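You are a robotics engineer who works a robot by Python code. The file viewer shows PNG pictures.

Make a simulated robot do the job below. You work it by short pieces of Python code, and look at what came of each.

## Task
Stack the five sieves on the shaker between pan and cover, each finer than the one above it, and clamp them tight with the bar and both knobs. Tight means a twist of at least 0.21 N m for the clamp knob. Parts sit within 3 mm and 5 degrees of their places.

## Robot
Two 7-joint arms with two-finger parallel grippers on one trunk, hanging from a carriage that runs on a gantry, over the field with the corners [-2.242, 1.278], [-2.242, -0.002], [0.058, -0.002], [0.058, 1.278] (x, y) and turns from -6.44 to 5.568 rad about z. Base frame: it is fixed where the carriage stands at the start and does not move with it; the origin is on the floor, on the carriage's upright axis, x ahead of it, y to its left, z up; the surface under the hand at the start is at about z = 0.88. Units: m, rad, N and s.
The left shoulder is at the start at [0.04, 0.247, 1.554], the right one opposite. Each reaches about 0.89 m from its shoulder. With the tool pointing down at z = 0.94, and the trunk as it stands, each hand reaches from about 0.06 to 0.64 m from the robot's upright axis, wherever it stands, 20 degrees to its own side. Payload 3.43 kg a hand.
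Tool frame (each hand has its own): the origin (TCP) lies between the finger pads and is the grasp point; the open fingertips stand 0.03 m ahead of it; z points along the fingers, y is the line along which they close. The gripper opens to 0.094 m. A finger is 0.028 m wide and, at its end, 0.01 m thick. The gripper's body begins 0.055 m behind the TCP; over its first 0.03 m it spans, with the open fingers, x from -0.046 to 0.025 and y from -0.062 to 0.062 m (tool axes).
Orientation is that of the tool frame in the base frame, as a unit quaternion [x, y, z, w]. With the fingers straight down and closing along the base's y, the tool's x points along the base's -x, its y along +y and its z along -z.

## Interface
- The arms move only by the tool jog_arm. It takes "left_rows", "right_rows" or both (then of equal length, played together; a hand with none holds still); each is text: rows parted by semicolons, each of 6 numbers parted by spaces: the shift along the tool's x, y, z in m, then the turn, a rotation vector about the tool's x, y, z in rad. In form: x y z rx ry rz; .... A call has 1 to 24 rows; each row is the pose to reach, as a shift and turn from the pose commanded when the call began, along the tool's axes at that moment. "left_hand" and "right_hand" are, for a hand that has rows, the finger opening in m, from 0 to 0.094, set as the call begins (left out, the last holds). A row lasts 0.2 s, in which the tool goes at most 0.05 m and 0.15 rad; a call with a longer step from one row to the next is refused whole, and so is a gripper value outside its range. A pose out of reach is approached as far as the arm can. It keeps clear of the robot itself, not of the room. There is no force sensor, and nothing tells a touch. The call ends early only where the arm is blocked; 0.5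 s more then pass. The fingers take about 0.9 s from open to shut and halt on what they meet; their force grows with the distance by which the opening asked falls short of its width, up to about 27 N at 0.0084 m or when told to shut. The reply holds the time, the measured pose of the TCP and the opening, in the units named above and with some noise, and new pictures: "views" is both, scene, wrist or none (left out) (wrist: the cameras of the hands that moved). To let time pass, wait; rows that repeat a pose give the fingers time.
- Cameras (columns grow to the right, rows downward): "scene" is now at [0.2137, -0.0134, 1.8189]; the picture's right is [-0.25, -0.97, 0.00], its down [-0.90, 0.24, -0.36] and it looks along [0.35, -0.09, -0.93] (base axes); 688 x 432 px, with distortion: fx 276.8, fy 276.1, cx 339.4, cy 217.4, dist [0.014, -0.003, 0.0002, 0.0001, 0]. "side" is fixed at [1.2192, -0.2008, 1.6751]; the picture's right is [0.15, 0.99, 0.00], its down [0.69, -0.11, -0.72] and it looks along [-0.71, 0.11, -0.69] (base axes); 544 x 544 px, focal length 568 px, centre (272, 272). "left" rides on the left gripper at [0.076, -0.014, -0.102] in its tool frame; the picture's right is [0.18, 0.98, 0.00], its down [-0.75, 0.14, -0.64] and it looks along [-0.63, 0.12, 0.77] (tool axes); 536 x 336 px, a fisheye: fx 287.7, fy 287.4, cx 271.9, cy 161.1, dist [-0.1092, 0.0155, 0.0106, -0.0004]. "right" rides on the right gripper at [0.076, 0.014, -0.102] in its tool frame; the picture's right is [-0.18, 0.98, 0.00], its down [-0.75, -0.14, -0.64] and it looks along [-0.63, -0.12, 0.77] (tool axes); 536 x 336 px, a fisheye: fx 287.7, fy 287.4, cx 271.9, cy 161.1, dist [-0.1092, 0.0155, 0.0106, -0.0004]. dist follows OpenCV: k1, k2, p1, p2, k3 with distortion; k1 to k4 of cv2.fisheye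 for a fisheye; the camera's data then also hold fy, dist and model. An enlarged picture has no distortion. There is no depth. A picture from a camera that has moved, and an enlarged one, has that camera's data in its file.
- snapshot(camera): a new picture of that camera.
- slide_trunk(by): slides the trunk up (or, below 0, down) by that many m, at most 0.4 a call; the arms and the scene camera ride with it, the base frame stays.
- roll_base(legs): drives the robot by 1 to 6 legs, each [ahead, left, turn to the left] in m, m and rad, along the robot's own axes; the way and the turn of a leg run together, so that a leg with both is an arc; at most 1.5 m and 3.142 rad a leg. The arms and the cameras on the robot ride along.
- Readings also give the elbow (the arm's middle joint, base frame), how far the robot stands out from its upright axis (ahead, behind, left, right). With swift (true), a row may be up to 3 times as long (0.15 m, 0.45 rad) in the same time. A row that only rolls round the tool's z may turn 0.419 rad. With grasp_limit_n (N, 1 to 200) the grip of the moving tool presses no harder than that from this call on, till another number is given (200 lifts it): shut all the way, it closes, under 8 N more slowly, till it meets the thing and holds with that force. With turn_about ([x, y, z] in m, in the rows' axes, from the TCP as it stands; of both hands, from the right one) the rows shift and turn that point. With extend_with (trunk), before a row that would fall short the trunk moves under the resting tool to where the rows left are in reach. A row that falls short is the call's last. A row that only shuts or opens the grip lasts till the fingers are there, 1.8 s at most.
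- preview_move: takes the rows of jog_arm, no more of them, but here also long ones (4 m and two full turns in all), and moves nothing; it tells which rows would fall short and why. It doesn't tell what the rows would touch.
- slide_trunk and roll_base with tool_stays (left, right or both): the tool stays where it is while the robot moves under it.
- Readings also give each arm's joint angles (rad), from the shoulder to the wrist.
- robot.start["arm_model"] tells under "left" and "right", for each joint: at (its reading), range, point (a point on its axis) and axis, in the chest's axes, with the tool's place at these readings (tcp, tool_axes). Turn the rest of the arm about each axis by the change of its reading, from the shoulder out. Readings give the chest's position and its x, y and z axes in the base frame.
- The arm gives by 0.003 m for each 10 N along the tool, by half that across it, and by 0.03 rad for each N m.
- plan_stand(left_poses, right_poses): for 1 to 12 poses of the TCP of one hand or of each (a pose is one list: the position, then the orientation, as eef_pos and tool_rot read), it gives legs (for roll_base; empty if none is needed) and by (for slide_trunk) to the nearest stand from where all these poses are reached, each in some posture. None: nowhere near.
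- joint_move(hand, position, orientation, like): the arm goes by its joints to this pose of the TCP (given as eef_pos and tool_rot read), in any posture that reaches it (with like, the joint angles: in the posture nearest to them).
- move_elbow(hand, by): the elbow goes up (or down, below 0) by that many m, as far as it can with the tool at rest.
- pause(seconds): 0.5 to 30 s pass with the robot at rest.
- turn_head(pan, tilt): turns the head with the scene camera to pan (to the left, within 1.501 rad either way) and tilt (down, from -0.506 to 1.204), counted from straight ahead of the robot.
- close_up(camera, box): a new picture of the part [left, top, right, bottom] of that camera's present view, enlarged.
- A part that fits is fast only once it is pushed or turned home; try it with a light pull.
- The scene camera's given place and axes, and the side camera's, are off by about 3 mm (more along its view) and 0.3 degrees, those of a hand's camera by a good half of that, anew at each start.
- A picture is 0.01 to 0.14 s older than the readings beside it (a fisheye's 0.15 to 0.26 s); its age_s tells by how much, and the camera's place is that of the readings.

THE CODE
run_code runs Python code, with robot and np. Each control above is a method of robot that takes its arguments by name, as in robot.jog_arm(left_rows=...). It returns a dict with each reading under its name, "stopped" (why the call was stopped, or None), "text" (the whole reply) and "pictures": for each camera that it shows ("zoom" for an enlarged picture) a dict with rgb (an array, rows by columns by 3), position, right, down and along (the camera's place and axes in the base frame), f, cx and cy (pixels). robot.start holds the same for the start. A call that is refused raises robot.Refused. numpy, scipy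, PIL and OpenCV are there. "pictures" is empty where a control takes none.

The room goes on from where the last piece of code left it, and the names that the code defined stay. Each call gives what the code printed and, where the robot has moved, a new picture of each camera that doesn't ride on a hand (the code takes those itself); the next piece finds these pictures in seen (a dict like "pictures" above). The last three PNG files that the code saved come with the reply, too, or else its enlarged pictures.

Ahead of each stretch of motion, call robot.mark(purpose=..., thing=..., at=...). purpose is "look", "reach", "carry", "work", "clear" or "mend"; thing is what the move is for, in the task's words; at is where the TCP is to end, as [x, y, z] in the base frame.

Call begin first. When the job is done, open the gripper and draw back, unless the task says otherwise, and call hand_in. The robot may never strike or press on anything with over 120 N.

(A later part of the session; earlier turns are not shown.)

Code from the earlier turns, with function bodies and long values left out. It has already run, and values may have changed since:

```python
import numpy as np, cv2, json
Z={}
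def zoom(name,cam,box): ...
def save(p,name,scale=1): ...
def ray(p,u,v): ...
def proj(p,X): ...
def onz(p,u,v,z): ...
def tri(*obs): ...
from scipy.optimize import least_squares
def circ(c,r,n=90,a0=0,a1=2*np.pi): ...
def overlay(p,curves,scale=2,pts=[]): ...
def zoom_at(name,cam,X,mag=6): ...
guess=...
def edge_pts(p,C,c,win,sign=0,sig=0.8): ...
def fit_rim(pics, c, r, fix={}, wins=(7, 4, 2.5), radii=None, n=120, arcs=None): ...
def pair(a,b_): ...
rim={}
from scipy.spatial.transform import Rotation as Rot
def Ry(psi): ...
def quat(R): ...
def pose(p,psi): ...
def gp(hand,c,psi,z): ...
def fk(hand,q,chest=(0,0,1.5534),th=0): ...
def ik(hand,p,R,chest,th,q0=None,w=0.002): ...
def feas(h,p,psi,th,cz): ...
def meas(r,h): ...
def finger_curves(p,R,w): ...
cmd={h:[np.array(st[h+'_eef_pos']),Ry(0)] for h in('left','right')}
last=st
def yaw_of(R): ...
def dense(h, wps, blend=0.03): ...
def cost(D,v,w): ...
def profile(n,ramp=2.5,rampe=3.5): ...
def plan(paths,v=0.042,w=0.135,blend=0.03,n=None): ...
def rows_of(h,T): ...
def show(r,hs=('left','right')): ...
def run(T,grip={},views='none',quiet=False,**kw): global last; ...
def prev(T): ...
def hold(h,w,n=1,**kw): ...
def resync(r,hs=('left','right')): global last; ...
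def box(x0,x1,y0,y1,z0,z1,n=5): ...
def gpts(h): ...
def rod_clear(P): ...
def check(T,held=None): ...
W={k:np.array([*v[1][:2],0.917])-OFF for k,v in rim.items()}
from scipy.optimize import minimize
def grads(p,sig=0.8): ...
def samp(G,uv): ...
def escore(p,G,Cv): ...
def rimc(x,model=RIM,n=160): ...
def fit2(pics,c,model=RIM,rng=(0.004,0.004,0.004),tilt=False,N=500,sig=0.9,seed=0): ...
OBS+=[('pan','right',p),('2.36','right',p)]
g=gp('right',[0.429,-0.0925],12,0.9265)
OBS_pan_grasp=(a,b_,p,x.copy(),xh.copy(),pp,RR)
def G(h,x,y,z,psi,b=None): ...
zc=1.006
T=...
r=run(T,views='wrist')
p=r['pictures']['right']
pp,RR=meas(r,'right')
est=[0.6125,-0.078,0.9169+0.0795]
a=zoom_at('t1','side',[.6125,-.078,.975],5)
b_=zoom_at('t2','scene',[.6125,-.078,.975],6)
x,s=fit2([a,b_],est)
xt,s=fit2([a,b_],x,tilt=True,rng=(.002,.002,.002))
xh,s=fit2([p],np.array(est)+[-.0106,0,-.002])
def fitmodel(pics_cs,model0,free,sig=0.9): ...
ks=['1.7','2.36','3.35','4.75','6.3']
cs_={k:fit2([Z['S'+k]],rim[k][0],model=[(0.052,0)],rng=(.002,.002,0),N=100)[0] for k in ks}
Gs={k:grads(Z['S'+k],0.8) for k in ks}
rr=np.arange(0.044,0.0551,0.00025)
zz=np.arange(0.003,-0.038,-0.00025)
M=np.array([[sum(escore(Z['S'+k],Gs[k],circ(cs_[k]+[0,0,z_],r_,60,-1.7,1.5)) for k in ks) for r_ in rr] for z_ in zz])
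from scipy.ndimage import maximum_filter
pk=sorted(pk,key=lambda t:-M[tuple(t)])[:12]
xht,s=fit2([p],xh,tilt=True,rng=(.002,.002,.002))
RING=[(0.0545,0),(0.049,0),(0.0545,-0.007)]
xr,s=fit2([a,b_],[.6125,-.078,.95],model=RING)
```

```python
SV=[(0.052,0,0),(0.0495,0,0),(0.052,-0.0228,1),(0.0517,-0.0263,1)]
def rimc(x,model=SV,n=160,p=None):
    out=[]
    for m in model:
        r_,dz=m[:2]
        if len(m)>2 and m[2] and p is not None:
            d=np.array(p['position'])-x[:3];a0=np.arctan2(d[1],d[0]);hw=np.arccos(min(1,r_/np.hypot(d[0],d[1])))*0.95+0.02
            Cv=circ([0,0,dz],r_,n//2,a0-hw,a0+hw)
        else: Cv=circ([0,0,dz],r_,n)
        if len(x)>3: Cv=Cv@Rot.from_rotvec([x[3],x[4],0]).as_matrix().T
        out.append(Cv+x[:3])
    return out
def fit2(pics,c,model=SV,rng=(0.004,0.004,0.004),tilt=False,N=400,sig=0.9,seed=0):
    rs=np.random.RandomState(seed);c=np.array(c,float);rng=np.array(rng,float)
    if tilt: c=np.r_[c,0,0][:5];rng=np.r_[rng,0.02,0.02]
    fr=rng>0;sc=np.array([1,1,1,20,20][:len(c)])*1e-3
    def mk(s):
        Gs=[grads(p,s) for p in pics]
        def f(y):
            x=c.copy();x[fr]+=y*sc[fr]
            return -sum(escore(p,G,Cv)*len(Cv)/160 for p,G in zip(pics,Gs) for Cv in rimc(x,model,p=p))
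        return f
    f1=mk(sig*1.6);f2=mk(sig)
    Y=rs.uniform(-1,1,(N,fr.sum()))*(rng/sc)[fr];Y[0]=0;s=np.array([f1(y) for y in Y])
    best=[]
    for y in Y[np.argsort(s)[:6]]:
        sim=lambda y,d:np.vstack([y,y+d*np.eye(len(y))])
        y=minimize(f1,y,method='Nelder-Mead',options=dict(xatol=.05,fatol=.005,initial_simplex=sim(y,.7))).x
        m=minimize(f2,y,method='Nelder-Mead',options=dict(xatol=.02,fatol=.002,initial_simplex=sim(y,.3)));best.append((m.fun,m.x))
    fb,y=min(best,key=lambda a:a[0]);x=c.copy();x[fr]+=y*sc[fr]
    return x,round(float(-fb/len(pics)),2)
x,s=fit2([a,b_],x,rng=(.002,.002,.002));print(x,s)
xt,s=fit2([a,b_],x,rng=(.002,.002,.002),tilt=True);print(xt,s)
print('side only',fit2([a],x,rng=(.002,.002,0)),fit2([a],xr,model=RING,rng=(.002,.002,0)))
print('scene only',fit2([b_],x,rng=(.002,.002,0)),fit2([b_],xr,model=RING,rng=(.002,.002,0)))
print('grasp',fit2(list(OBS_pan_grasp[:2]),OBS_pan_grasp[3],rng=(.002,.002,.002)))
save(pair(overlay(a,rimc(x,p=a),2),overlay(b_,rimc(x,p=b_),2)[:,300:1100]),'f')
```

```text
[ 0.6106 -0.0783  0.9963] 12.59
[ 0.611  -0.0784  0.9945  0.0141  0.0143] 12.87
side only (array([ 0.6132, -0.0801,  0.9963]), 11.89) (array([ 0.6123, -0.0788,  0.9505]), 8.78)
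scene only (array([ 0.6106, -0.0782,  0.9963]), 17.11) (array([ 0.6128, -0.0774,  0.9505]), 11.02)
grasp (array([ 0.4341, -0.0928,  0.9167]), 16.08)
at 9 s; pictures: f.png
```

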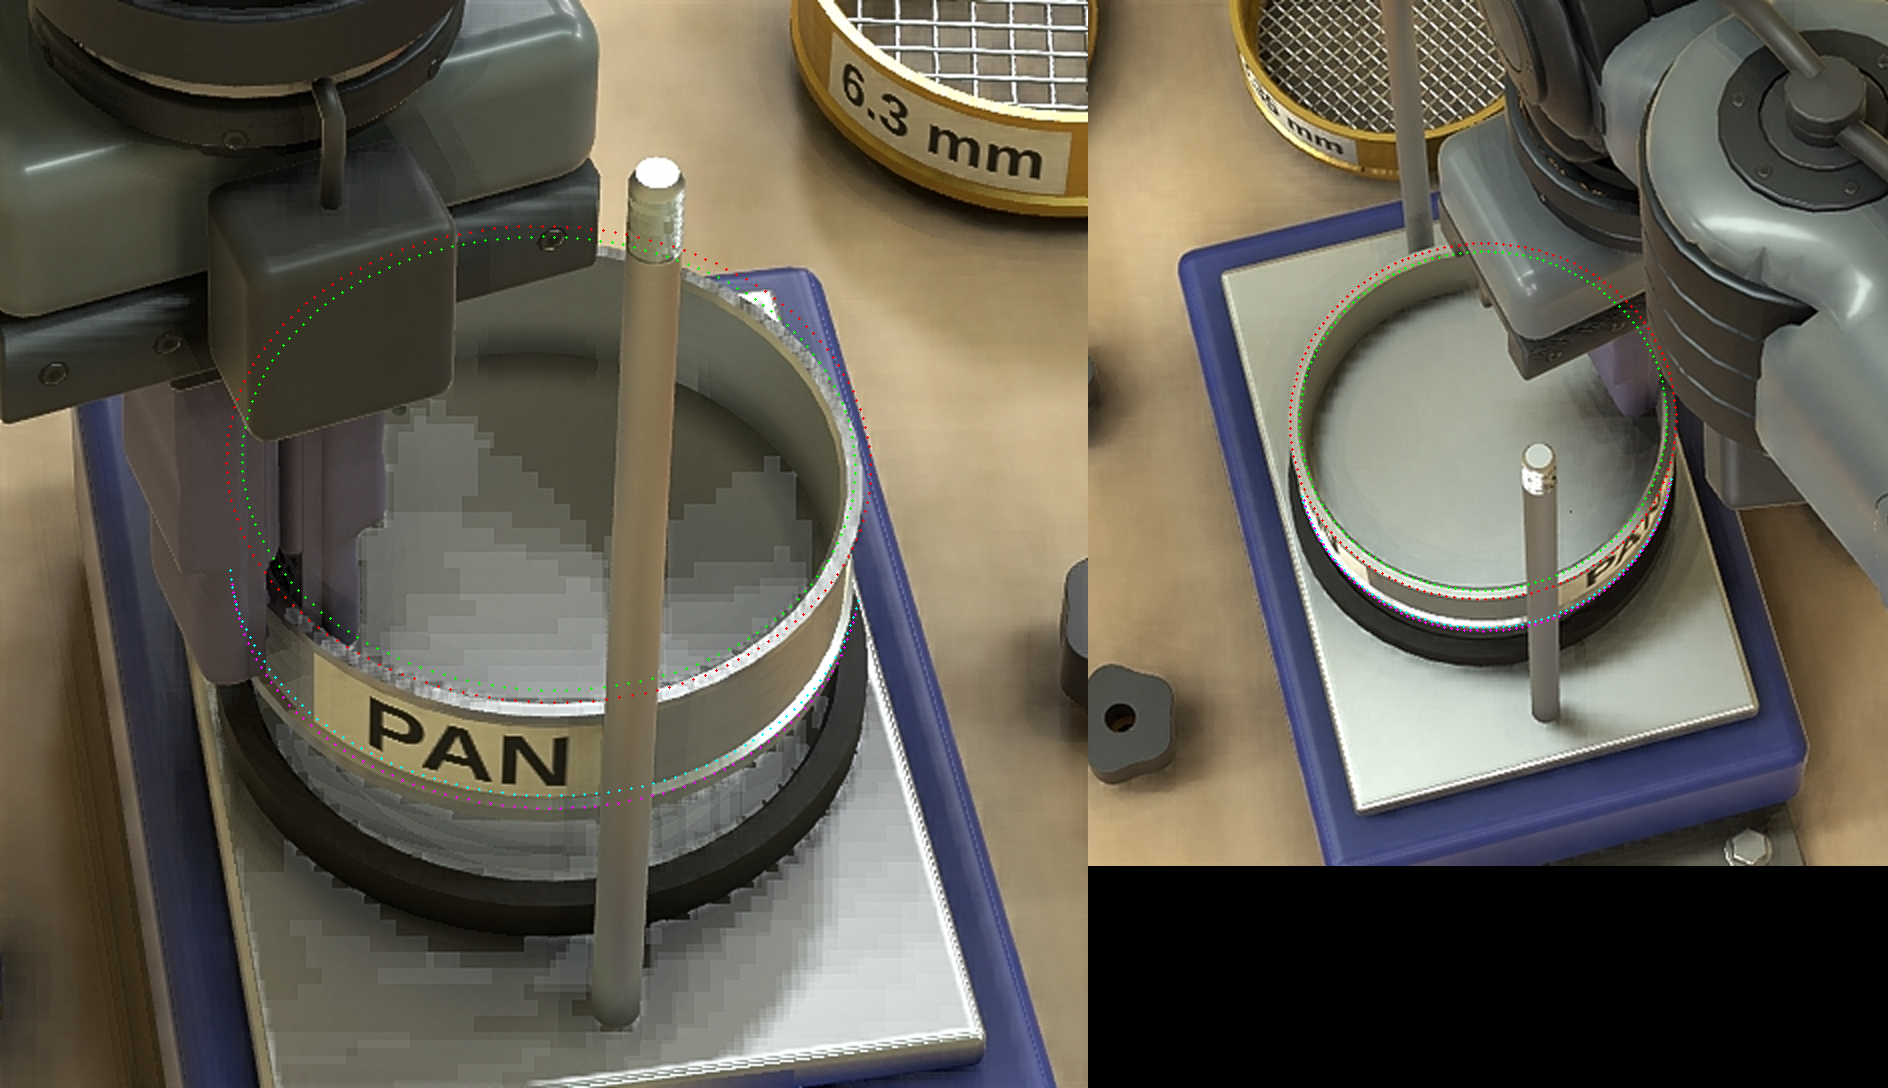

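```python
def rel(pics,held,tgt,tmodel=SV,hmodel=SV,rng=0.003,draw=True):
    A=[];B=[];ims=[]
    for p_ in pics:
        xh_,s1=fit2([p_],held,model=hmodel,rng=(rng,rng,0),N=200);xt_,s2=fit2([p_],tgt,model=tmodel,rng=(rng,rng,0),N=200)
        d=xh_-np.array(p_['position']);k=d[:2]/d[2];o=(xh_-xt_)[:2]
        print('  held',xh_,s1,'tgt',xt_,s2,'diff mm',o*1000)
        A+=[[1,0,-k[0]],[0,1,-k[1]]];B+=list(o)
        ims.append(overlay(p_,rimc(xh_,hmodel,p=p_)+rimc(xt_,tmodel,p=p_),2))
    sol=np.linalg.lstsq(np.array(A),np.array(B),rcond=None)[0]
    print('offset mm',sol[:2]*1000,'height above target',held[2]+sol[2]-tgt[2],'res',(np.array(A)@sol-B)*1000)
    if draw: save(pair(ims[0],ims[1][:,300:1100] if ims[1].shape[1]>1200 else ims[1]),'f')
    return sol[:2],held[2]+sol[2]-tgt[2]
o,hh=rel([a,b_],[0.6115,-0.079,0.994],[0.6123,-0.0783,0.9505],tmodel=RING,draw=False)
tp=cmd['right'][0]+[-o[0],-o[1],-(hh-0.0265)-0.0005];print(tp)
mid=np.r_[tp[:2],cmd['right'][0][2]-0.005]
r=run(plan({'right':[(mid,12,0.002),(tp,12)]},v=0.007),views='wrist')
a=zoom_at('t1','side',[.6125,-.078,.975],5);b_=zoom_at('t2','scene',[.6125,-.078,.975],6)
o,hh=rel([a,b_],[0.6123,-0.0783,0.977],[0.6123,-0.0783,0.9505],tmodel=RING,rng=0.002)
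```

```text
held [ 0.6113 -0.0796  0.994 ] 12.2 tgt [ 0.6123 -0.0788  0.9505] 8.78 diff mm [-1.036 -0.712]
  held [ 0.6114 -0.0783  0.994 ] 16.8 tgt [ 0.6128 -0.0774  0.9505] 11.02 diff mm [-1.4137 -0.8796]
offset mm [-1.285  -0.7833] height above target 0.04324654741087375 res [-0.0229 -0.1164  0.0229  0.1164]
[ 0.619  -0.1264  0.9888]
right [ 0.619  -0.1254  0.989 ] yaw 12.1 z [ 0.0024 -0.0038 -1.    ] err [-0.043   1.0175  0.2465] w 0.0043 elbow [0.2783, -0.2003, 1.2653] q [0.48, -0.112, -0.201, 0.909, 0.061, -1.4, -0.04]
t 10.5 chest [0.0525, 0.0007, 1.5539] [0.0526, -0.0001, 0.002] stopped None
  held [ 0.6119 -0.0787  0.977 ] 13.39 tgt [ 0.6125 -0.0788  0.9505] 7.99 diff mm [-0.5666  0.12  ]
  held [ 0.6127 -0.0772  0.977 ] 17.26 tgt [ 0.6101 -0.0773  0.9505] 12.2 diff mm [2.6057 0.0563]
offset mm [ 1.5696 -0.03  ] height above target 0.02889495325365299 res [ 0.0528  0.269  -0.0528 -0.269 ]
at 11 s; pictures: scene, side, f.png
```

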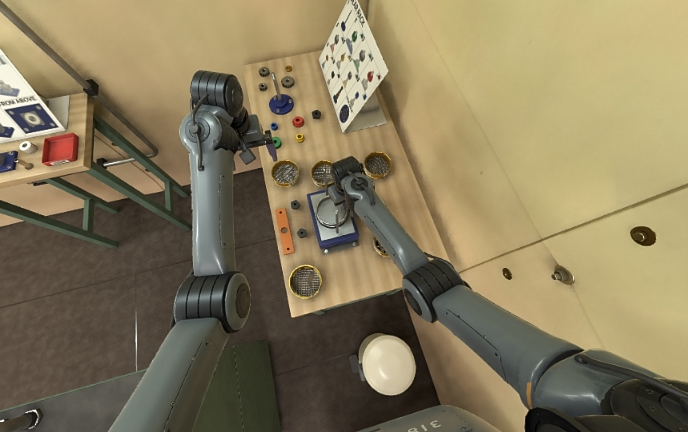

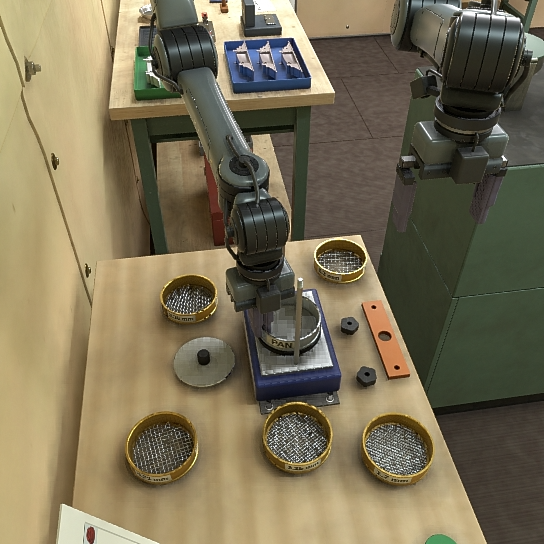

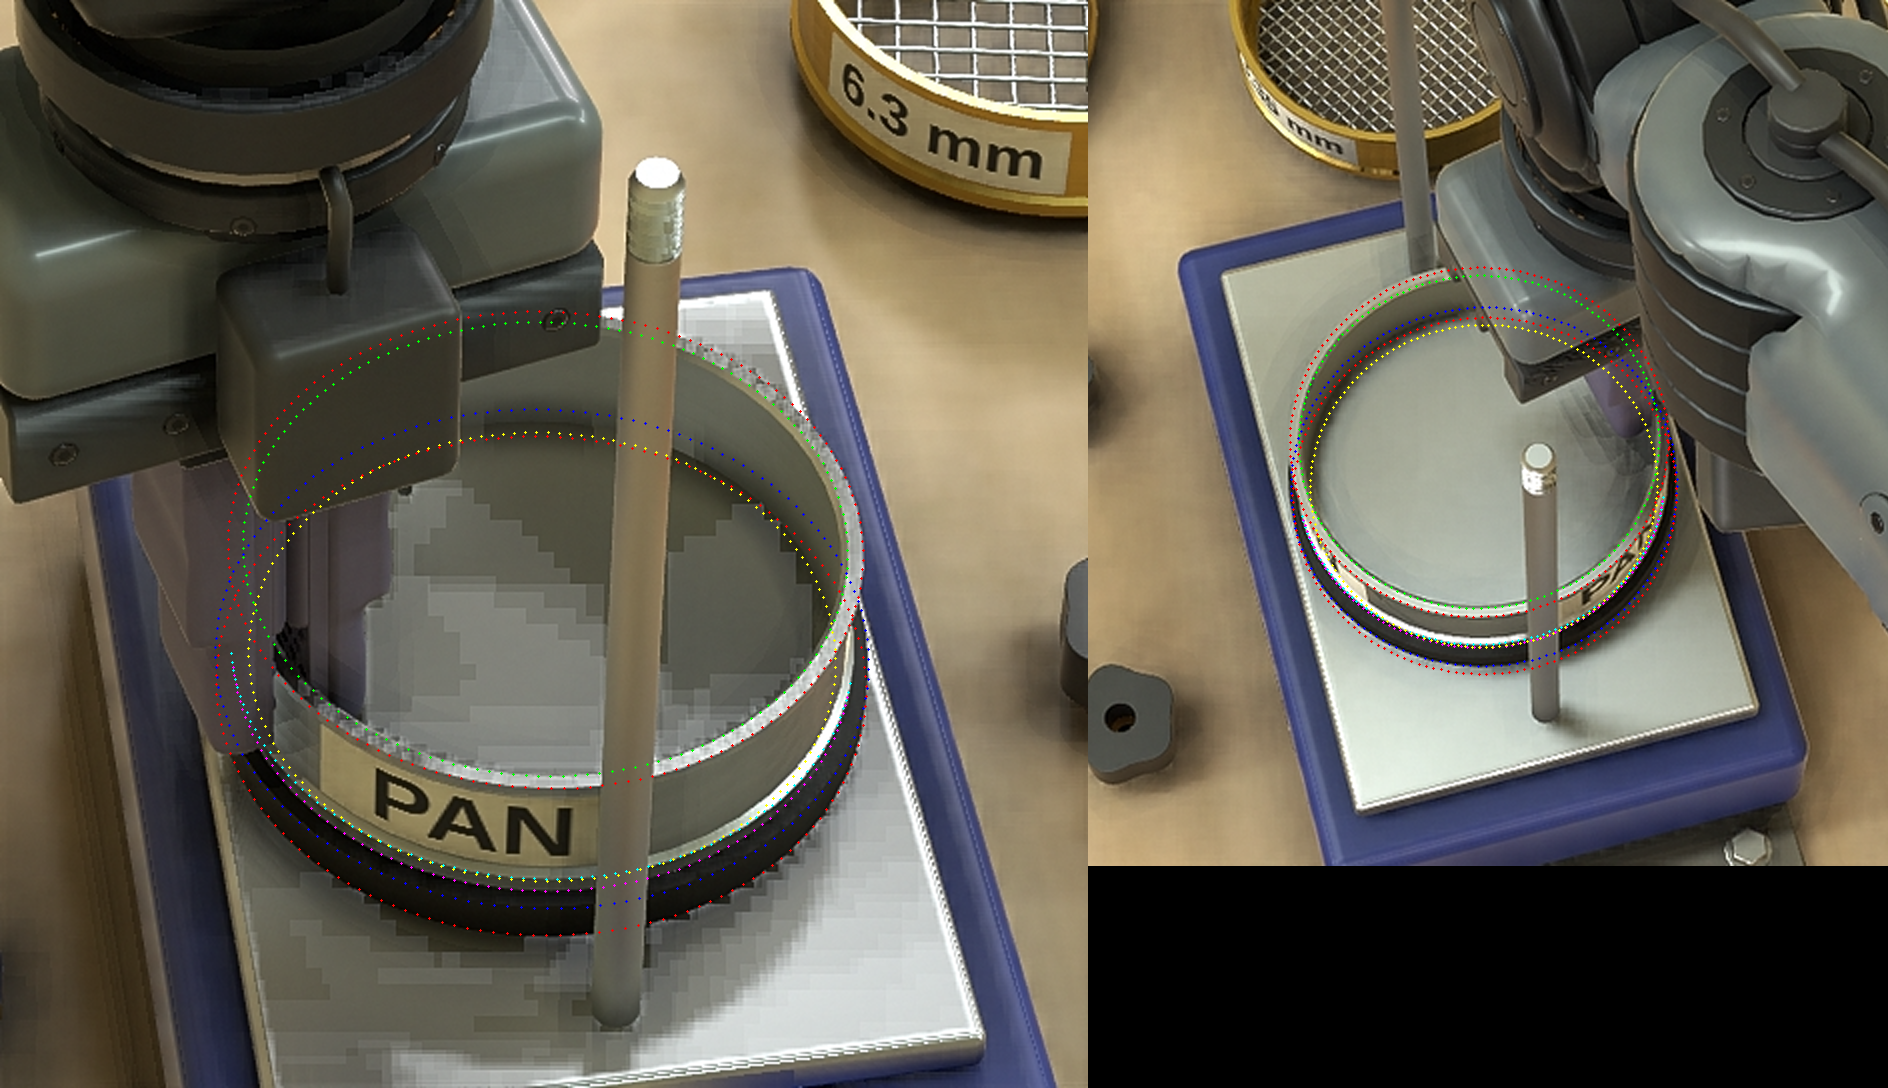

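```python
def track(h,poses,q0):
    q=np.array(q0);out=[]
    for p_,psi,ch,th in poses:
        q,e=ik(h,p_,Ry(psi),ch,th,q0=q);out.append((q.copy(),e,fk(h,q,ch,th)[2]))
    return out
for k in guess: W[k]=np.array([*rim[k][0][:2],0.917])-np.array([0.0035,-0.0018,0.003])
print(W)
hR=gp('right',W['2.36'],12,1.04);hL=np.array([0.67,0.095,1.07])
q=last['right_joint angles'];ch=(0.053,0,1.554)
ps=[(cmd['right'][0]+(hR-cmd['right'][0])*t,12,ch,0) for t in np.linspace(0,1,5)]+[(hR,12,ch,t) for t in np.linspace(0,-0.55,6)]
for q_,e,P in track('right',ps,q): print(q_,round(e,4),P[1],P[3])
for j2 in(-0.4,-0.2,0,0.1):
    def f(q):
        P,Q,_=fk('right',q,ch,-0.55);return np.r_[P-hR,0.3*Rot.from_matrix(Q@Ry(12).T).as_rotvec(),q[1]-j2]
    s=least_squares(f,q_);print(j2,s.x,s.cost,fk('right',s.x,ch,-0.55)[2][3])
q=last['left_joint angles']
ps=[(cmd['left'][0]+(hL-cmd['left'][0])*t,30*t,ch,0) for t in np.linspace(0,1,3)]+[(hL,30,ch,t) for t in np.linspace(0,-0.55,4)]
for q_,e,P in track('left',ps,q): print(q_,round(e,4),P[1],P[3])
```

```text
{'pan': array([ 0.4288, -0.0923,  0.914 ]), '1.7': array([0.8254, 0.048 , 0.914 ]), '2.36': array([ 0.4751, -0.24  ,  0.914 ]), '3.35': array([ 0.7856, -0.0946,  0.914 ]), '4.75': array([ 0.7717, -0.294 ,  0.914 ]), '6.3': array([0.4144, 0.0626, 0.914 ])}
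[ 0.4848 -0.1153 -0.1943  0.9024  0.0584 -1.3992 -0.0416] 0.0 [ 0.093  -0.2462  1.554 ] [ 0.2766 -0.2012  1.2712]
[ 0.3287 -0.055  -0.1537  1.1789  0.0352 -1.5118 -0.0815] 0.0 [ 0.093  -0.2462  1.554 ] [ 0.2313 -0.2227  1.2441]
[ 0.203  -0.0169 -0.0831  1.3868  0.0078 -1.5904 -0.1325] 0.0 [ 0.093  -0.2462  1.554 ] [ 0.1918 -0.2378  1.2286]
[ 0.0954 -0.0006  0.0107  1.5548 -0.0207 -1.6501 -0.1994] 0.0 [ 0.093  -0.2462  1.554 ] [ 0.1564 -0.2463  1.2198]
[ 0.0049 -0.0055  0.1237  1.6934 -0.0483 -1.6976 -0.2853] 0.0 [ 0.093  -0.2462  1.554 ] [ 0.1257 -0.2481  1.2154]
[ 0.0049 -0.0055  0.1238  1.6934 -0.0483 -1.6976 -0.2853] 0.0 [ 0.093  -0.2462  1.554 ] [ 0.1256 -0.2481  1.2154]
[ 0.0836 -0.007   0.003   1.604  -0.0623 -1.6876 -0.26  ] 0.0 [ 0.0657 -0.2491  1.554 ] [ 0.125  -0.2533  1.219 ]
[ 0.1637 -0.0257 -0.109   1.5054 -0.0753 -1.6711 -0.2428] 0.0 [ 0.0383 -0.249   1.554 ] [ 0.1247 -0.2558  1.225 ]
[ 0.2429 -0.0603 -0.2119  1.3975 -0.0868 -1.6477 -0.2328] 0.0 [ 0.0111 -0.2459  1.554 ] [ 0.1247 -0.2562  1.2335]
[ 0.3199 -0.1095 -0.3054  1.2792 -0.0968 -1.6168 -0.229 ] 0.0 [-0.0157 -0.2398  1.554 ] [ 0.1252 -0.2548  1.2447]
[ 0.3947 -0.1724 -0.389   1.1486 -0.1048 -1.5774 -0.2309] 0.0 [-0.0416 -0.2308  1.554 ] [ 0.1264 -0.2519  1.2589]
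-0.4 [ 0.5044 -0.4    -0.3024  0.8813  1.1617 -1.3715 -1.4495] 2.7911098011304894e-21 [ 0.1812 -0.2025  1.2984]
-0.2 [ 0.3944 -0.2    -0.4466  1.1324  0.3223 -1.5722 -0.5952] 1.1574191003977122e-19 [ 0.1306 -0.2418  1.2608]
0 [ 0.8756 -0.     -0.9851  0.7766 -1.3268 -0.8507  1.2594] 3.0636636589897238e-21 [ 0.2032 -0.3503  1.3502]
0.1 [ 1.0634  0.0974 -1.4878  0.9482 -1.249  -0.4172  1.5657] 9.081694389391104e-05 [ 0.2119 -0.3885  1.3909]
[ 0.7855 -0.2002 -0.0745  1.1161 -0.2532 -1.928   0.4327] 0.0 [0.093  0.2462 1.554 ] [0.3495 0.1765 1.3417]
[ 0.6937 -0.1628 -0.159   1.0318 -0.128  -1.7422  0.614 ] 0.0 [0.093  0.2462 1.554 ] [0.33   0.1864 1.3173]
[ 0.6641 -0.1611 -0.2014  0.8374  0.0089 -1.5177  0.7719] 0.0 [0.093  0.2462 1.554 ] [0.3226 0.1857 1.3104]
[ 0.6642 -0.1611 -0.2014  0.8373  0.0089 -1.5177  0.7719] 0.0 [0.093  0.2462 1.554 ] [0.3226 0.1857 1.3104]
[ 0.494  -0.0357 -0.0695  1.1324  0.0282 -1.6274  0.7569] 0.0 [0.1372 0.2348 1.554 ] [0.3194 0.1865 1.2708]
[ 0.3416  0.0446  0.1061  1.3525  0.0498 -1.6968  0.726 ] 0.0 [0.1786 0.2155 1.554 ] [0.3183 0.1815 1.2457]
[ 0.1999  0.0798  0.3163  1.5263  0.0736 -1.7412  0.6755] 0.0 [0.2158 0.189  1.554 ] [0.3168 0.1701 1.2297]
at 11 s; pictures: none, as the robot has not moved
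```

```python
robot.mark(purpose='clear',thing='pan',at=[float(v) for v in hR])
hold('right',0.024,quiet=True)
up=cmd['right'][0]+[0,0,0.05]
T=plan({'right':[(up,12,0.022),(hR,12)],'left':[(hL,30)]});check(T);prev(T)
r=run(T,{'left':0.032,'right':0.032})
a=zoom_at('Sp0','side',[.6125,-.078,.975],5);b_=zoom_at('Cp0','scene',[.6125,-.078,.975],6)
print(fit2([a],[0.6123,-0.0787,0.977],rng=(.002,.002,0)),fit2([b_],[0.6123,-0.0787,0.977],rng=(.002,.002,0)))
xt,s=fit2([a],[0.6123,-0.0787,0.977],rng=(.002,.002,0),tilt=True);print(xt,s)
save(pair(overlay(a,rimc(xt,p=a),2),overlay(b_,[],2)[:,300:1100]),'f')
```

```text
right gripper-rod 0.026
left gripper-rod 0.103
{'right': 9, 'left': 9} every row is in reach
right [ 0.4856 -0.2906  1.04  ] yaw 12.1 z [-0.0018 -0.0022 -1.    ] err [ 0.0532 -1.3768  0.    ] w 0.0316 elbow [0.1252, -0.247, 1.2168] q [0.003, -0.003, 0.127, 1.693, -0.044, -1.698, -0.293]
left [0.6697 0.0945 1.0684] yaw 30.1 z [-0.001   0.0039 -1.    ] err [-0.3 -0.5 -1.6] w 0.0323 elbow [0.3213, 0.1863, 1.3098] q [0.663, -0.164, -0.209, 0.833, 0.017, -1.515, 0.773]
t 13.6 chest [0.0525, 0.0007, 1.554] [0.0526, -0.0001, 0.002] stopped None
(array([ 0.6128, -0.0792,  0.977 ]), 17.83) (array([ 0.6126, -0.0776,  0.977 ]), 20.39)
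[ 0.6128 -0.0792  0.977  -0.0024  0.0008] 17.88
at 14 s; pictures: scene, side, f.png
```

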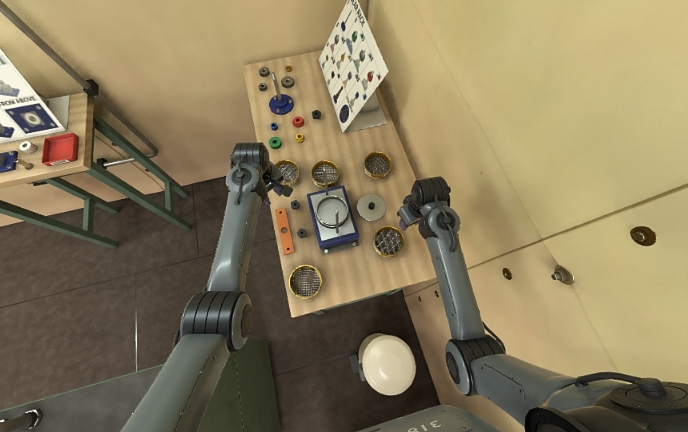

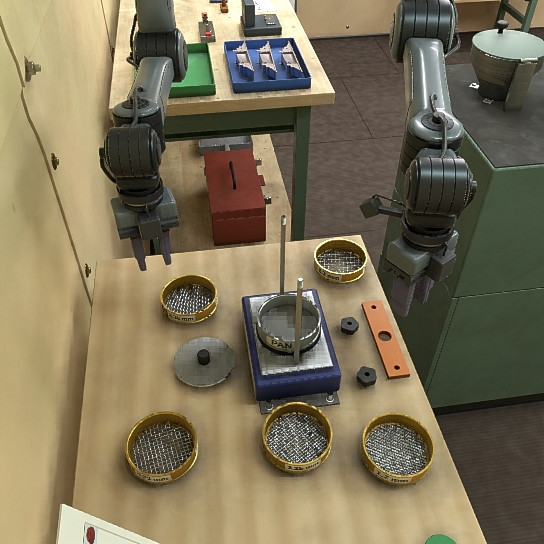

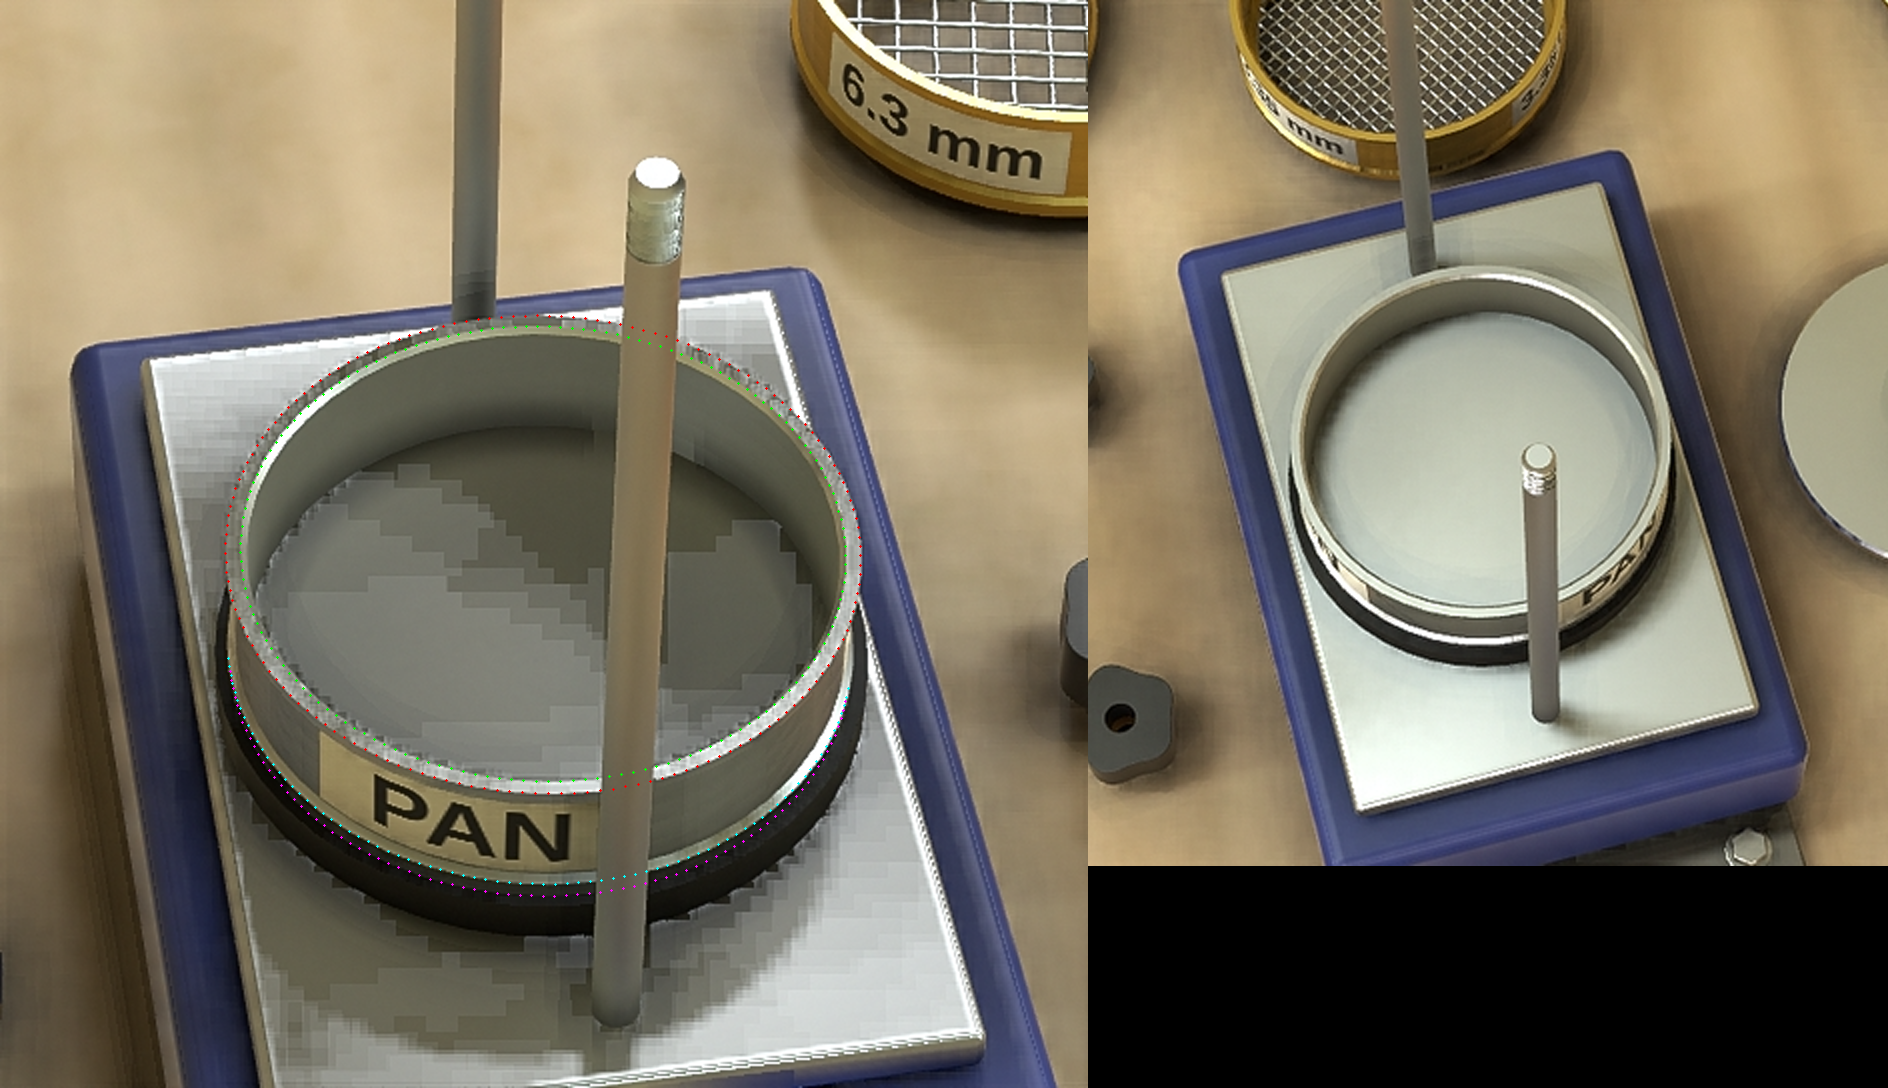

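```python
g=gp('left',W['1.7'],50,0.9265)
robot.mark(purpose='reach',thing='1.7 mm sieve',at=[float(v) for v in g])
r=robot.roll_base(legs=[[0,0,-0.56]],tool_stays='both');show(r);resync(r)
assert not r['stopped'] and cmd['right'][0][2]>1.03
r=robot.slide_trunk(by=-0.078);resync(r);show(r)
T=plan({'left':[(g+[-0.005,0,0.06],50),(g+[0,0,0.03],50)]});check(T);prev(T)
prev(plan({'left':[(g,50)]}))
```

```text
left [0.6673 0.0968 1.0672] yaw 30.0 z [ 0.0014  0.0024 -1.    ] err [-2.7  1.8 -2.8] w 0.0323 elbow [0.3141, 0.1723, 1.2285] q [0.187, 0.082, 0.312, 1.534, 0.106, -1.738, 0.653]
right [ 0.4857 -0.2906  1.0401] yaw 11.9 z [-0.0002  0.002  -1.    ] err [ 0.1532 -1.3768  0.1   ] w 0.0316 elbow [0.1286, -0.2522, 1.2602] q [0.403, -0.176, -0.389, 1.136, -0.112, -1.573, -0.229]
t 18.6 chest [0.0525, 0.0007, 1.554] [0.0568, 0.0011, -0.552] stopped None
left [0.6694 0.0958 0.9897] yaw 30.0 z [ 0.0014  0.0024 -1.    ] err [0. 0. 0.] w 0.0323 elbow [0.3137, 0.1716, 1.153] q [0.188, 0.082, 0.314, 1.534, 0.101, -1.738, 0.658]
right [ 0.4871 -0.2894  0.9627] yaw 11.9 z [-0.0002  0.002  -1.    ] err [0. 0. 0.] w 0.0316 elbow [0.1305, -0.2501, 1.1816] q [0.401, -0.176, -0.389, 1.136, -0.105, -1.574, -0.236]
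t 20.1 chest [0.054, 0.0012, 1.476] [0.0568, 0.0011, -0.552] stopped None
left gripper-rod 0.058
{'left': 7} every row is in reach
{'left': 7} every row is in reach
at 20 s; pictures: scene, side
```

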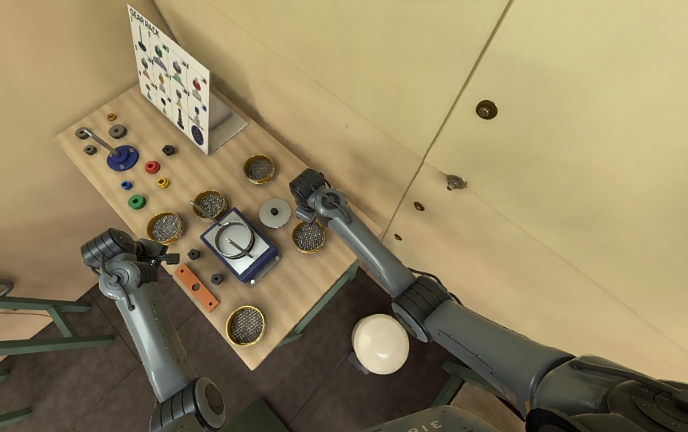

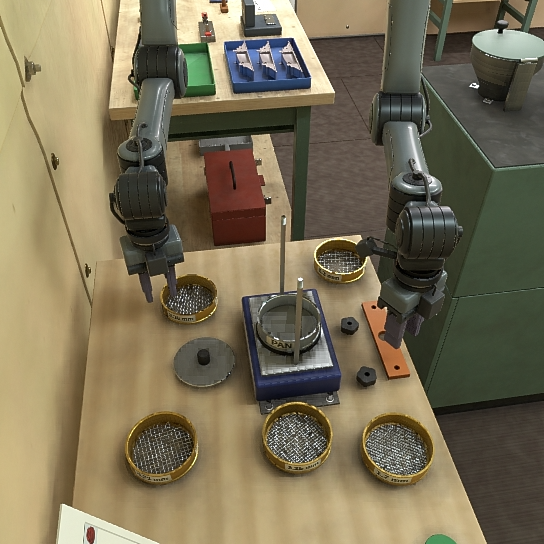

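```python
r=run(T,views='wrist')
p=r['pictures']['left'];pp,RR=meas(r,'left')
SH=[(0.052,0,0),(0.0495,0,0),(0.0484,-0.001,0)]
xh,s=fit2([p],W['1.7'],model=SH,rng=(.006,.006,.006));print(xh,s,W['1.7'])
a=zoom_at('t1','side',pp+[0,0,-0.03],4)
save(overlay(p,rimc(xh,SH)+finger_curves(pp,RR,0.032),3),'w')
save(overlay(a,rimc(W['1.7'],p=a)+finger_curves(pp,RR,0.032),2),'f')
```

```text
left [0.7858 0.0805 0.9577] yaw 49.9 z [-0.0008  0.0018 -1.    ] err [-1.0804  0.1418  1.2   ] w 0.0323 elbow [0.4361, 0.1374, 1.2228] q [0.606, 0.188, 0.302, 0.826, 0.209, -1.454, 0.866]
t 22.0 chest [0.0537, 0.0013, 1.476] [0.0568, 0.0011, -0.552] stopped None
[0.8244 0.0484 0.9125] 12.1 [0.8254 0.048  0.914 ]
at 22 s; pictures: scene, side, w.png, f.png
```

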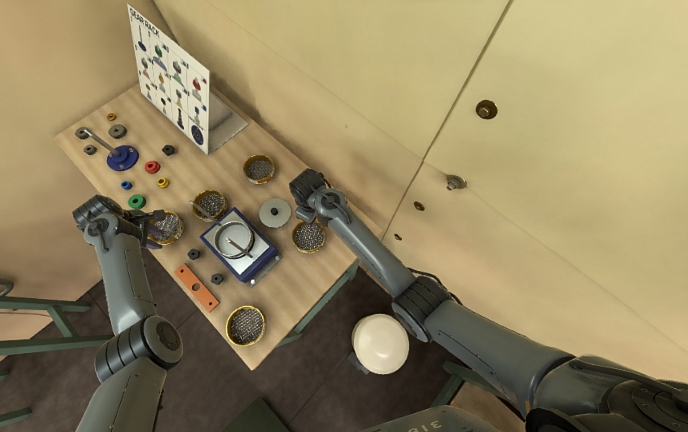

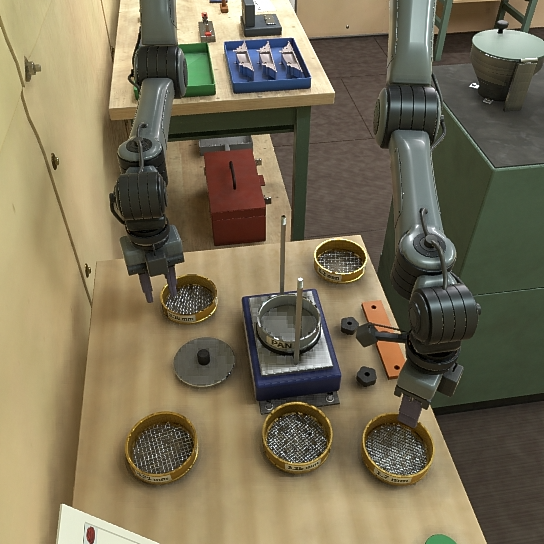

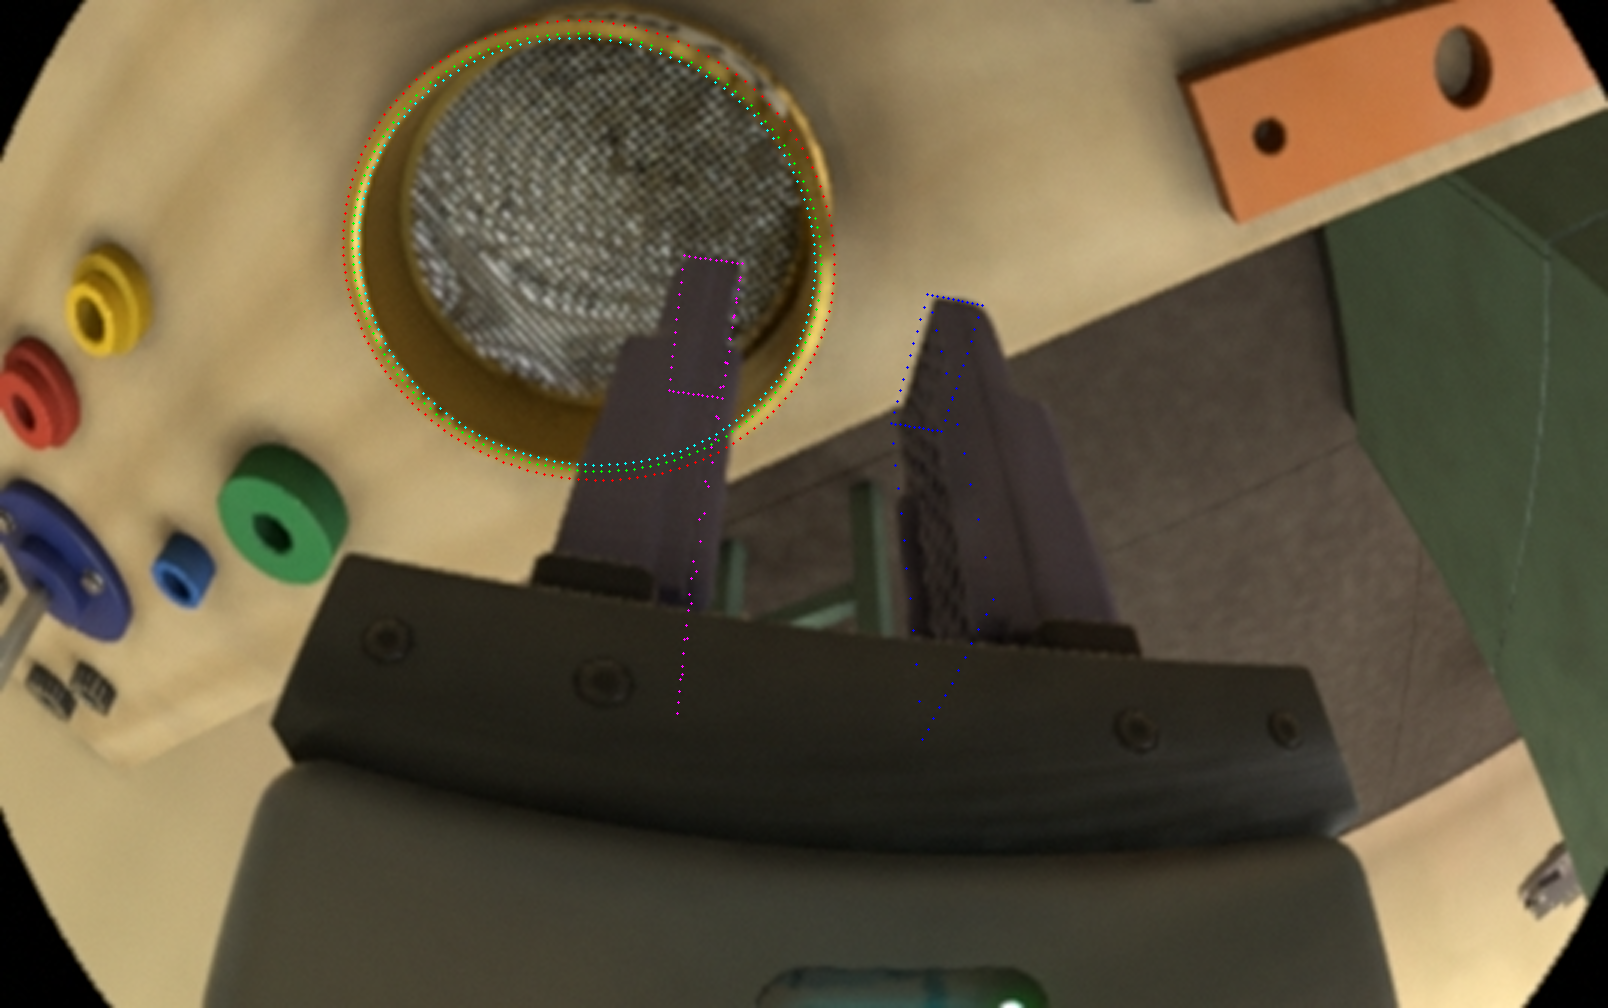

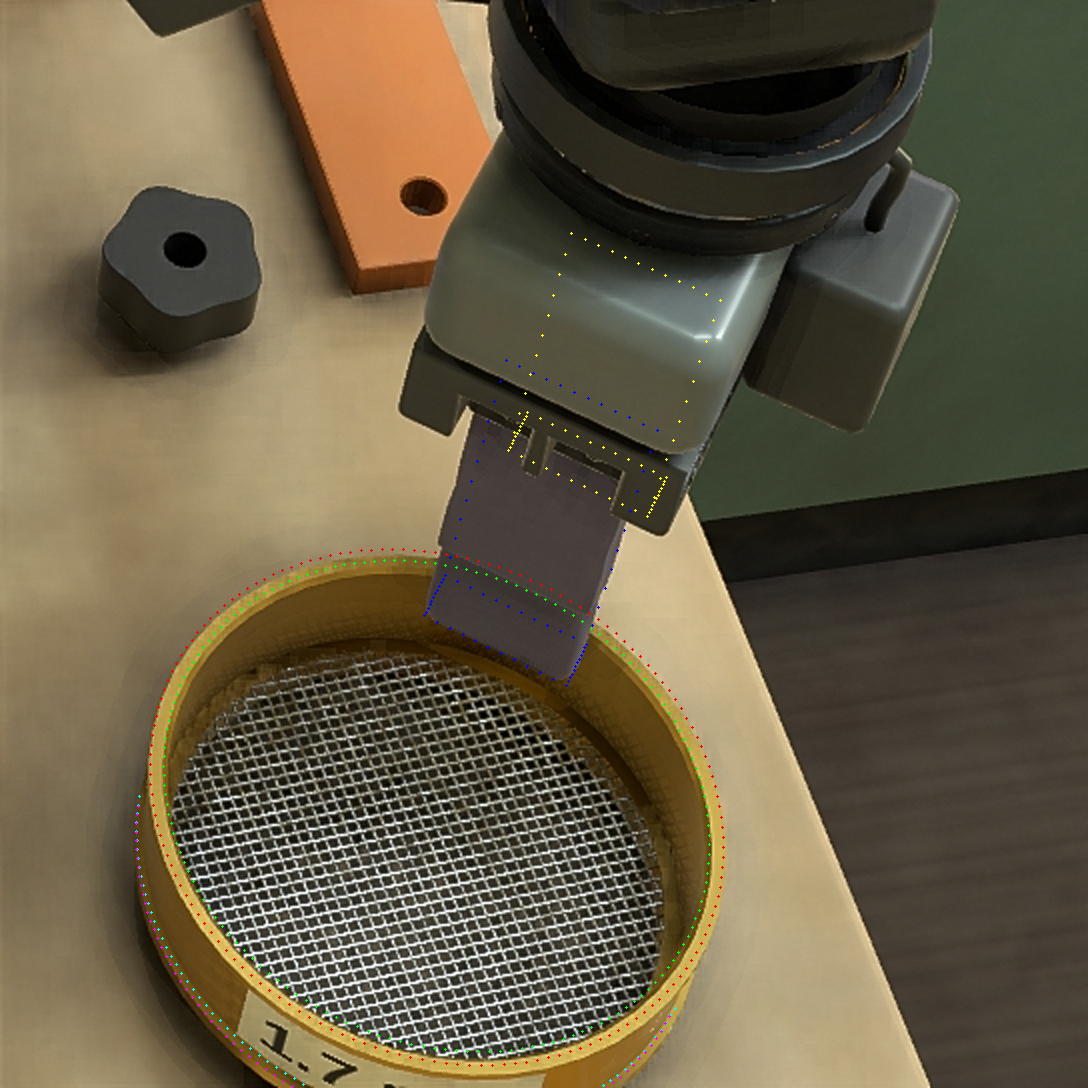

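```python
g=gp('left',[0.8255,0.0482],50,0.926)
run(plan({'left':[(g,50)]},v=0.018),quiet=True)
r=hold('left',0.0,views='wrist')
p=r['pictures']['left'];pp,RR=meas(r,'left')
xh,s=fit2([p],xh,model=SH,rng=(.003,.003,.003));print(xh,s,RR.T@(xh-pp))
CS=np.array([0.6095,-0.0768]);zc=1.030
T=plan({'left':[G('left',0.8255,0.0482,0.975,50,0.035),G('left',0.74,0.04,zc+.003,15,0.05),G('left',CS[0],0.025,zc+.003,-12,0.06),G('left',*CS,zc,-12)]},v=0.036)
check(T,'left');prev(T)
```

```text
left [0.7874 0.0799 0.9263] yaw 49.8 z [ 0.0018  0.0008 -1.    ] err [ 0.432  -0.6322  0.3   ] w 0.0046 elbow [0.4521, 0.1332, 1.2333] q [0.656, 0.197, 0.316, 0.649, 0.187, -1.326, 0.876]
t 24.1 chest [0.0538, 0.0012, 1.476] [0.0568, 0.0011, -0.552] stopped None
[0.8238 0.0493 0.9132] 11.44 [-0.0001 -0.0476  0.0131]
left gripper-rod 0.024 sieve-rod 0.013
{'left': 15} every row is in reach
at 24 s; pictures: scene, side
```

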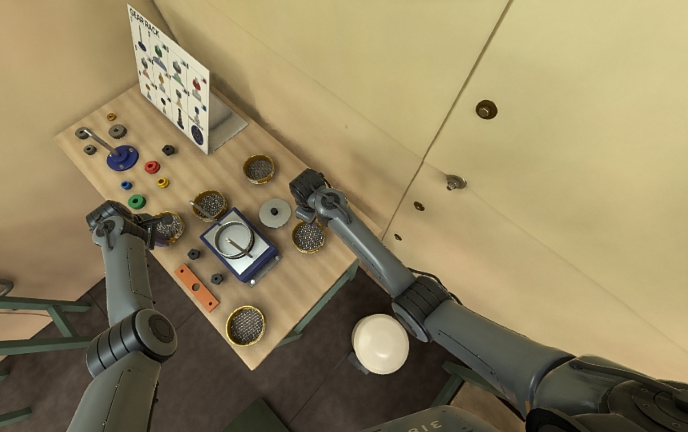

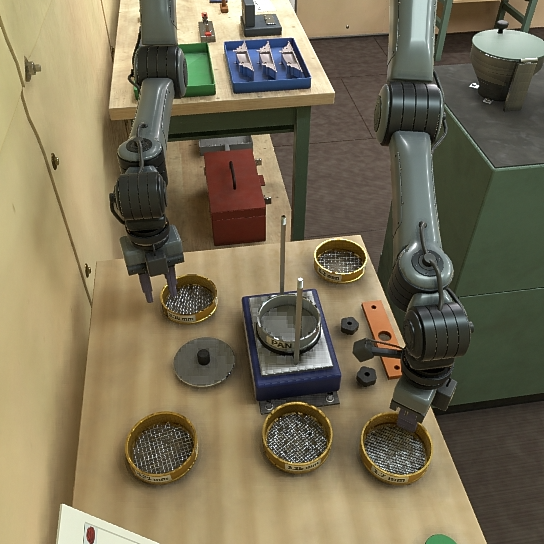

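```python
def fixed_pics(z):
    return [zoom_at('t1','side',[.6125,-.078,z],5),zoom_at('t2','scene',[.6125,-.078,z],6)]
def ref_fit(z,model=SV):
    ps=fixed_pics(z+0.01);out=[fit2([p_],[0.6125,-0.0785,z],model=model,rng=(.005,.005,0),N=300) for p_ in ps]
    print('ref',out,ps[1]['position']);return ps,[o[0] for o in out]
def rel2(ref,held,hmodel=SV,rng=0.004,tilt=False):
    ps0,xs=ref;ps=fixed_pics(xs[0][2]+0.01);A=[];B=[];ims=[]
    for p_,p0,xt_ in zip(ps,ps0,xs):
        # same mount: carry the reference camera data over, and take out any picture shift
        q=dict(p0);q['rgb']=p_['rgb'];q['cx']=p_['cx'];q['cy']=p_['cy'];q['f']=p_['f']
        g0=cv2.cvtColor(np.asarray(p0['rgb']),cv2.COLOR_RGB2GRAY);g1=cv2.cvtColor(np.asarray(p_['rgb']),cv2.COLOR_RGB2GRAY)
        f0=cv2.goodFeaturesToTrack(g0,150,0.02,8);f1,ok,er=cv2.calcOpticalFlowPyrLK(g0,g1,f0,None)
        d=(f1-f0)[:,0][ok[:,0]==1]-[p_['cx']-p0['cx'],p_['cy']-p0['cy']]
        cnt=[(np.linalg.norm(d-k,axis=1)<0.4).sum() for k in d];sh=d[np.linalg.norm(d-d[np.argmax(cnt)],axis=1)<0.4].mean(0)
        q['cx']+=sh[0];q['cy']+=sh[1]
        xh_,s1=fit2([q],[xt_[0],xt_[1],held],model=hmodel,rng=(rng,rng,0),N=300)
        dd=xh_-np.array(q['position']);k=dd[:2]/dd[2];o=(xh_-xt_)[:2]
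        print('  held',xh_,s1,'diff mm',o*1000,'shift px',sh,max(cnt))
        if tilt: print('   tilt',fit2([q],xh_,model=hmodel,rng=(.001,.001,0),tilt=True,N=200))
        A+=[[1,0,-k[0]],[0,1,-k[1]]];B+=list(o)
        ims.append(overlay(q,rimc(xh_,hmodel,p=q),2))
    sol=np.linalg.lstsq(np.array(A),np.array(B),rcond=None)[0]
    print('offset mm',sol[:2]*1000,'height above target',held+sol[2]-xs[0][2],'res',(np.array(A)@sol-B)*1000)
    save(pair(ims[0],ims[1][:,300:1100]),'f')
    return sol[:2],held+sol[2]-xs[0][2]
ref=ref_fit(0.9767)
robot.mark(purpose='carry',thing='1.7 mm sieve',at=[float(v) for v in gp('left',CS,-12,1.012)])
r=run(T,views='wrist')
p=r['pictures']['left'];pp,RR=meas(r,'left')
xh,s=fit2([p],pp+RR@[0,-0.0476,0.0131],model=SH,rng=(.003,.003,.003),tilt=True);print(xh,s,RR.T@(xh[:3]-pp))
save(overlay(p,rimc(xh,SH),3),'w')
o,hh=rel2(ref,0.9177+zc-0.926-0.001,tilt=True)
```

```text
ref [(array([ 0.6125, -0.0791,  0.9767]), 16.75), (array([ 0.6091, -0.08  ,  0.9767]), 18.84)] [ 0.2273 -0.1242  1.7407]
left [ 0.6198 -0.0252  1.0305] yaw -12.1 z [-0.002   0.0002 -1.    ] err [-0.158   2.3992  0.5   ] w 0.0045 elbow [0.295, 0.1162, 1.1509] q [0.227, -0.066, 0.215, 1.63, -0.394, -1.864, 0.531]
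t 27.8 chest [0.0537, 0.0012, 1.4765] [0.0568, 0.0011, -0.552] stopped None
[ 0.6089 -0.0736  1.017  -0.0038 -0.017 ] 10.01 [ 0.0005 -0.0496  0.0135]
  held [ 0.6122 -0.0758  1.0207] 12.35 diff mm [-0.3809  3.3325] shift px [0.0081 0.0292] 35
   tilt (array([ 0.6121, -0.0757,  1.0207,  0.0015,  0.006 ]), 12.74)
  held [ 0.6091 -0.0766  1.0207] 11.8 diff mm [0.0742 3.4224] shift px [0.4381 0.1536] 53
   tilt (array([ 0.609 , -0.0764,  1.0207, -0.0051, -0.0165]), 12.22)
offset mm [-0.0928  3.3383] height above target 0.04430460422426752 res [ 0.0055  0.064  -0.0055 -0.064 ]
at 28 s; pictures: scene, side, w.png, f.png
```

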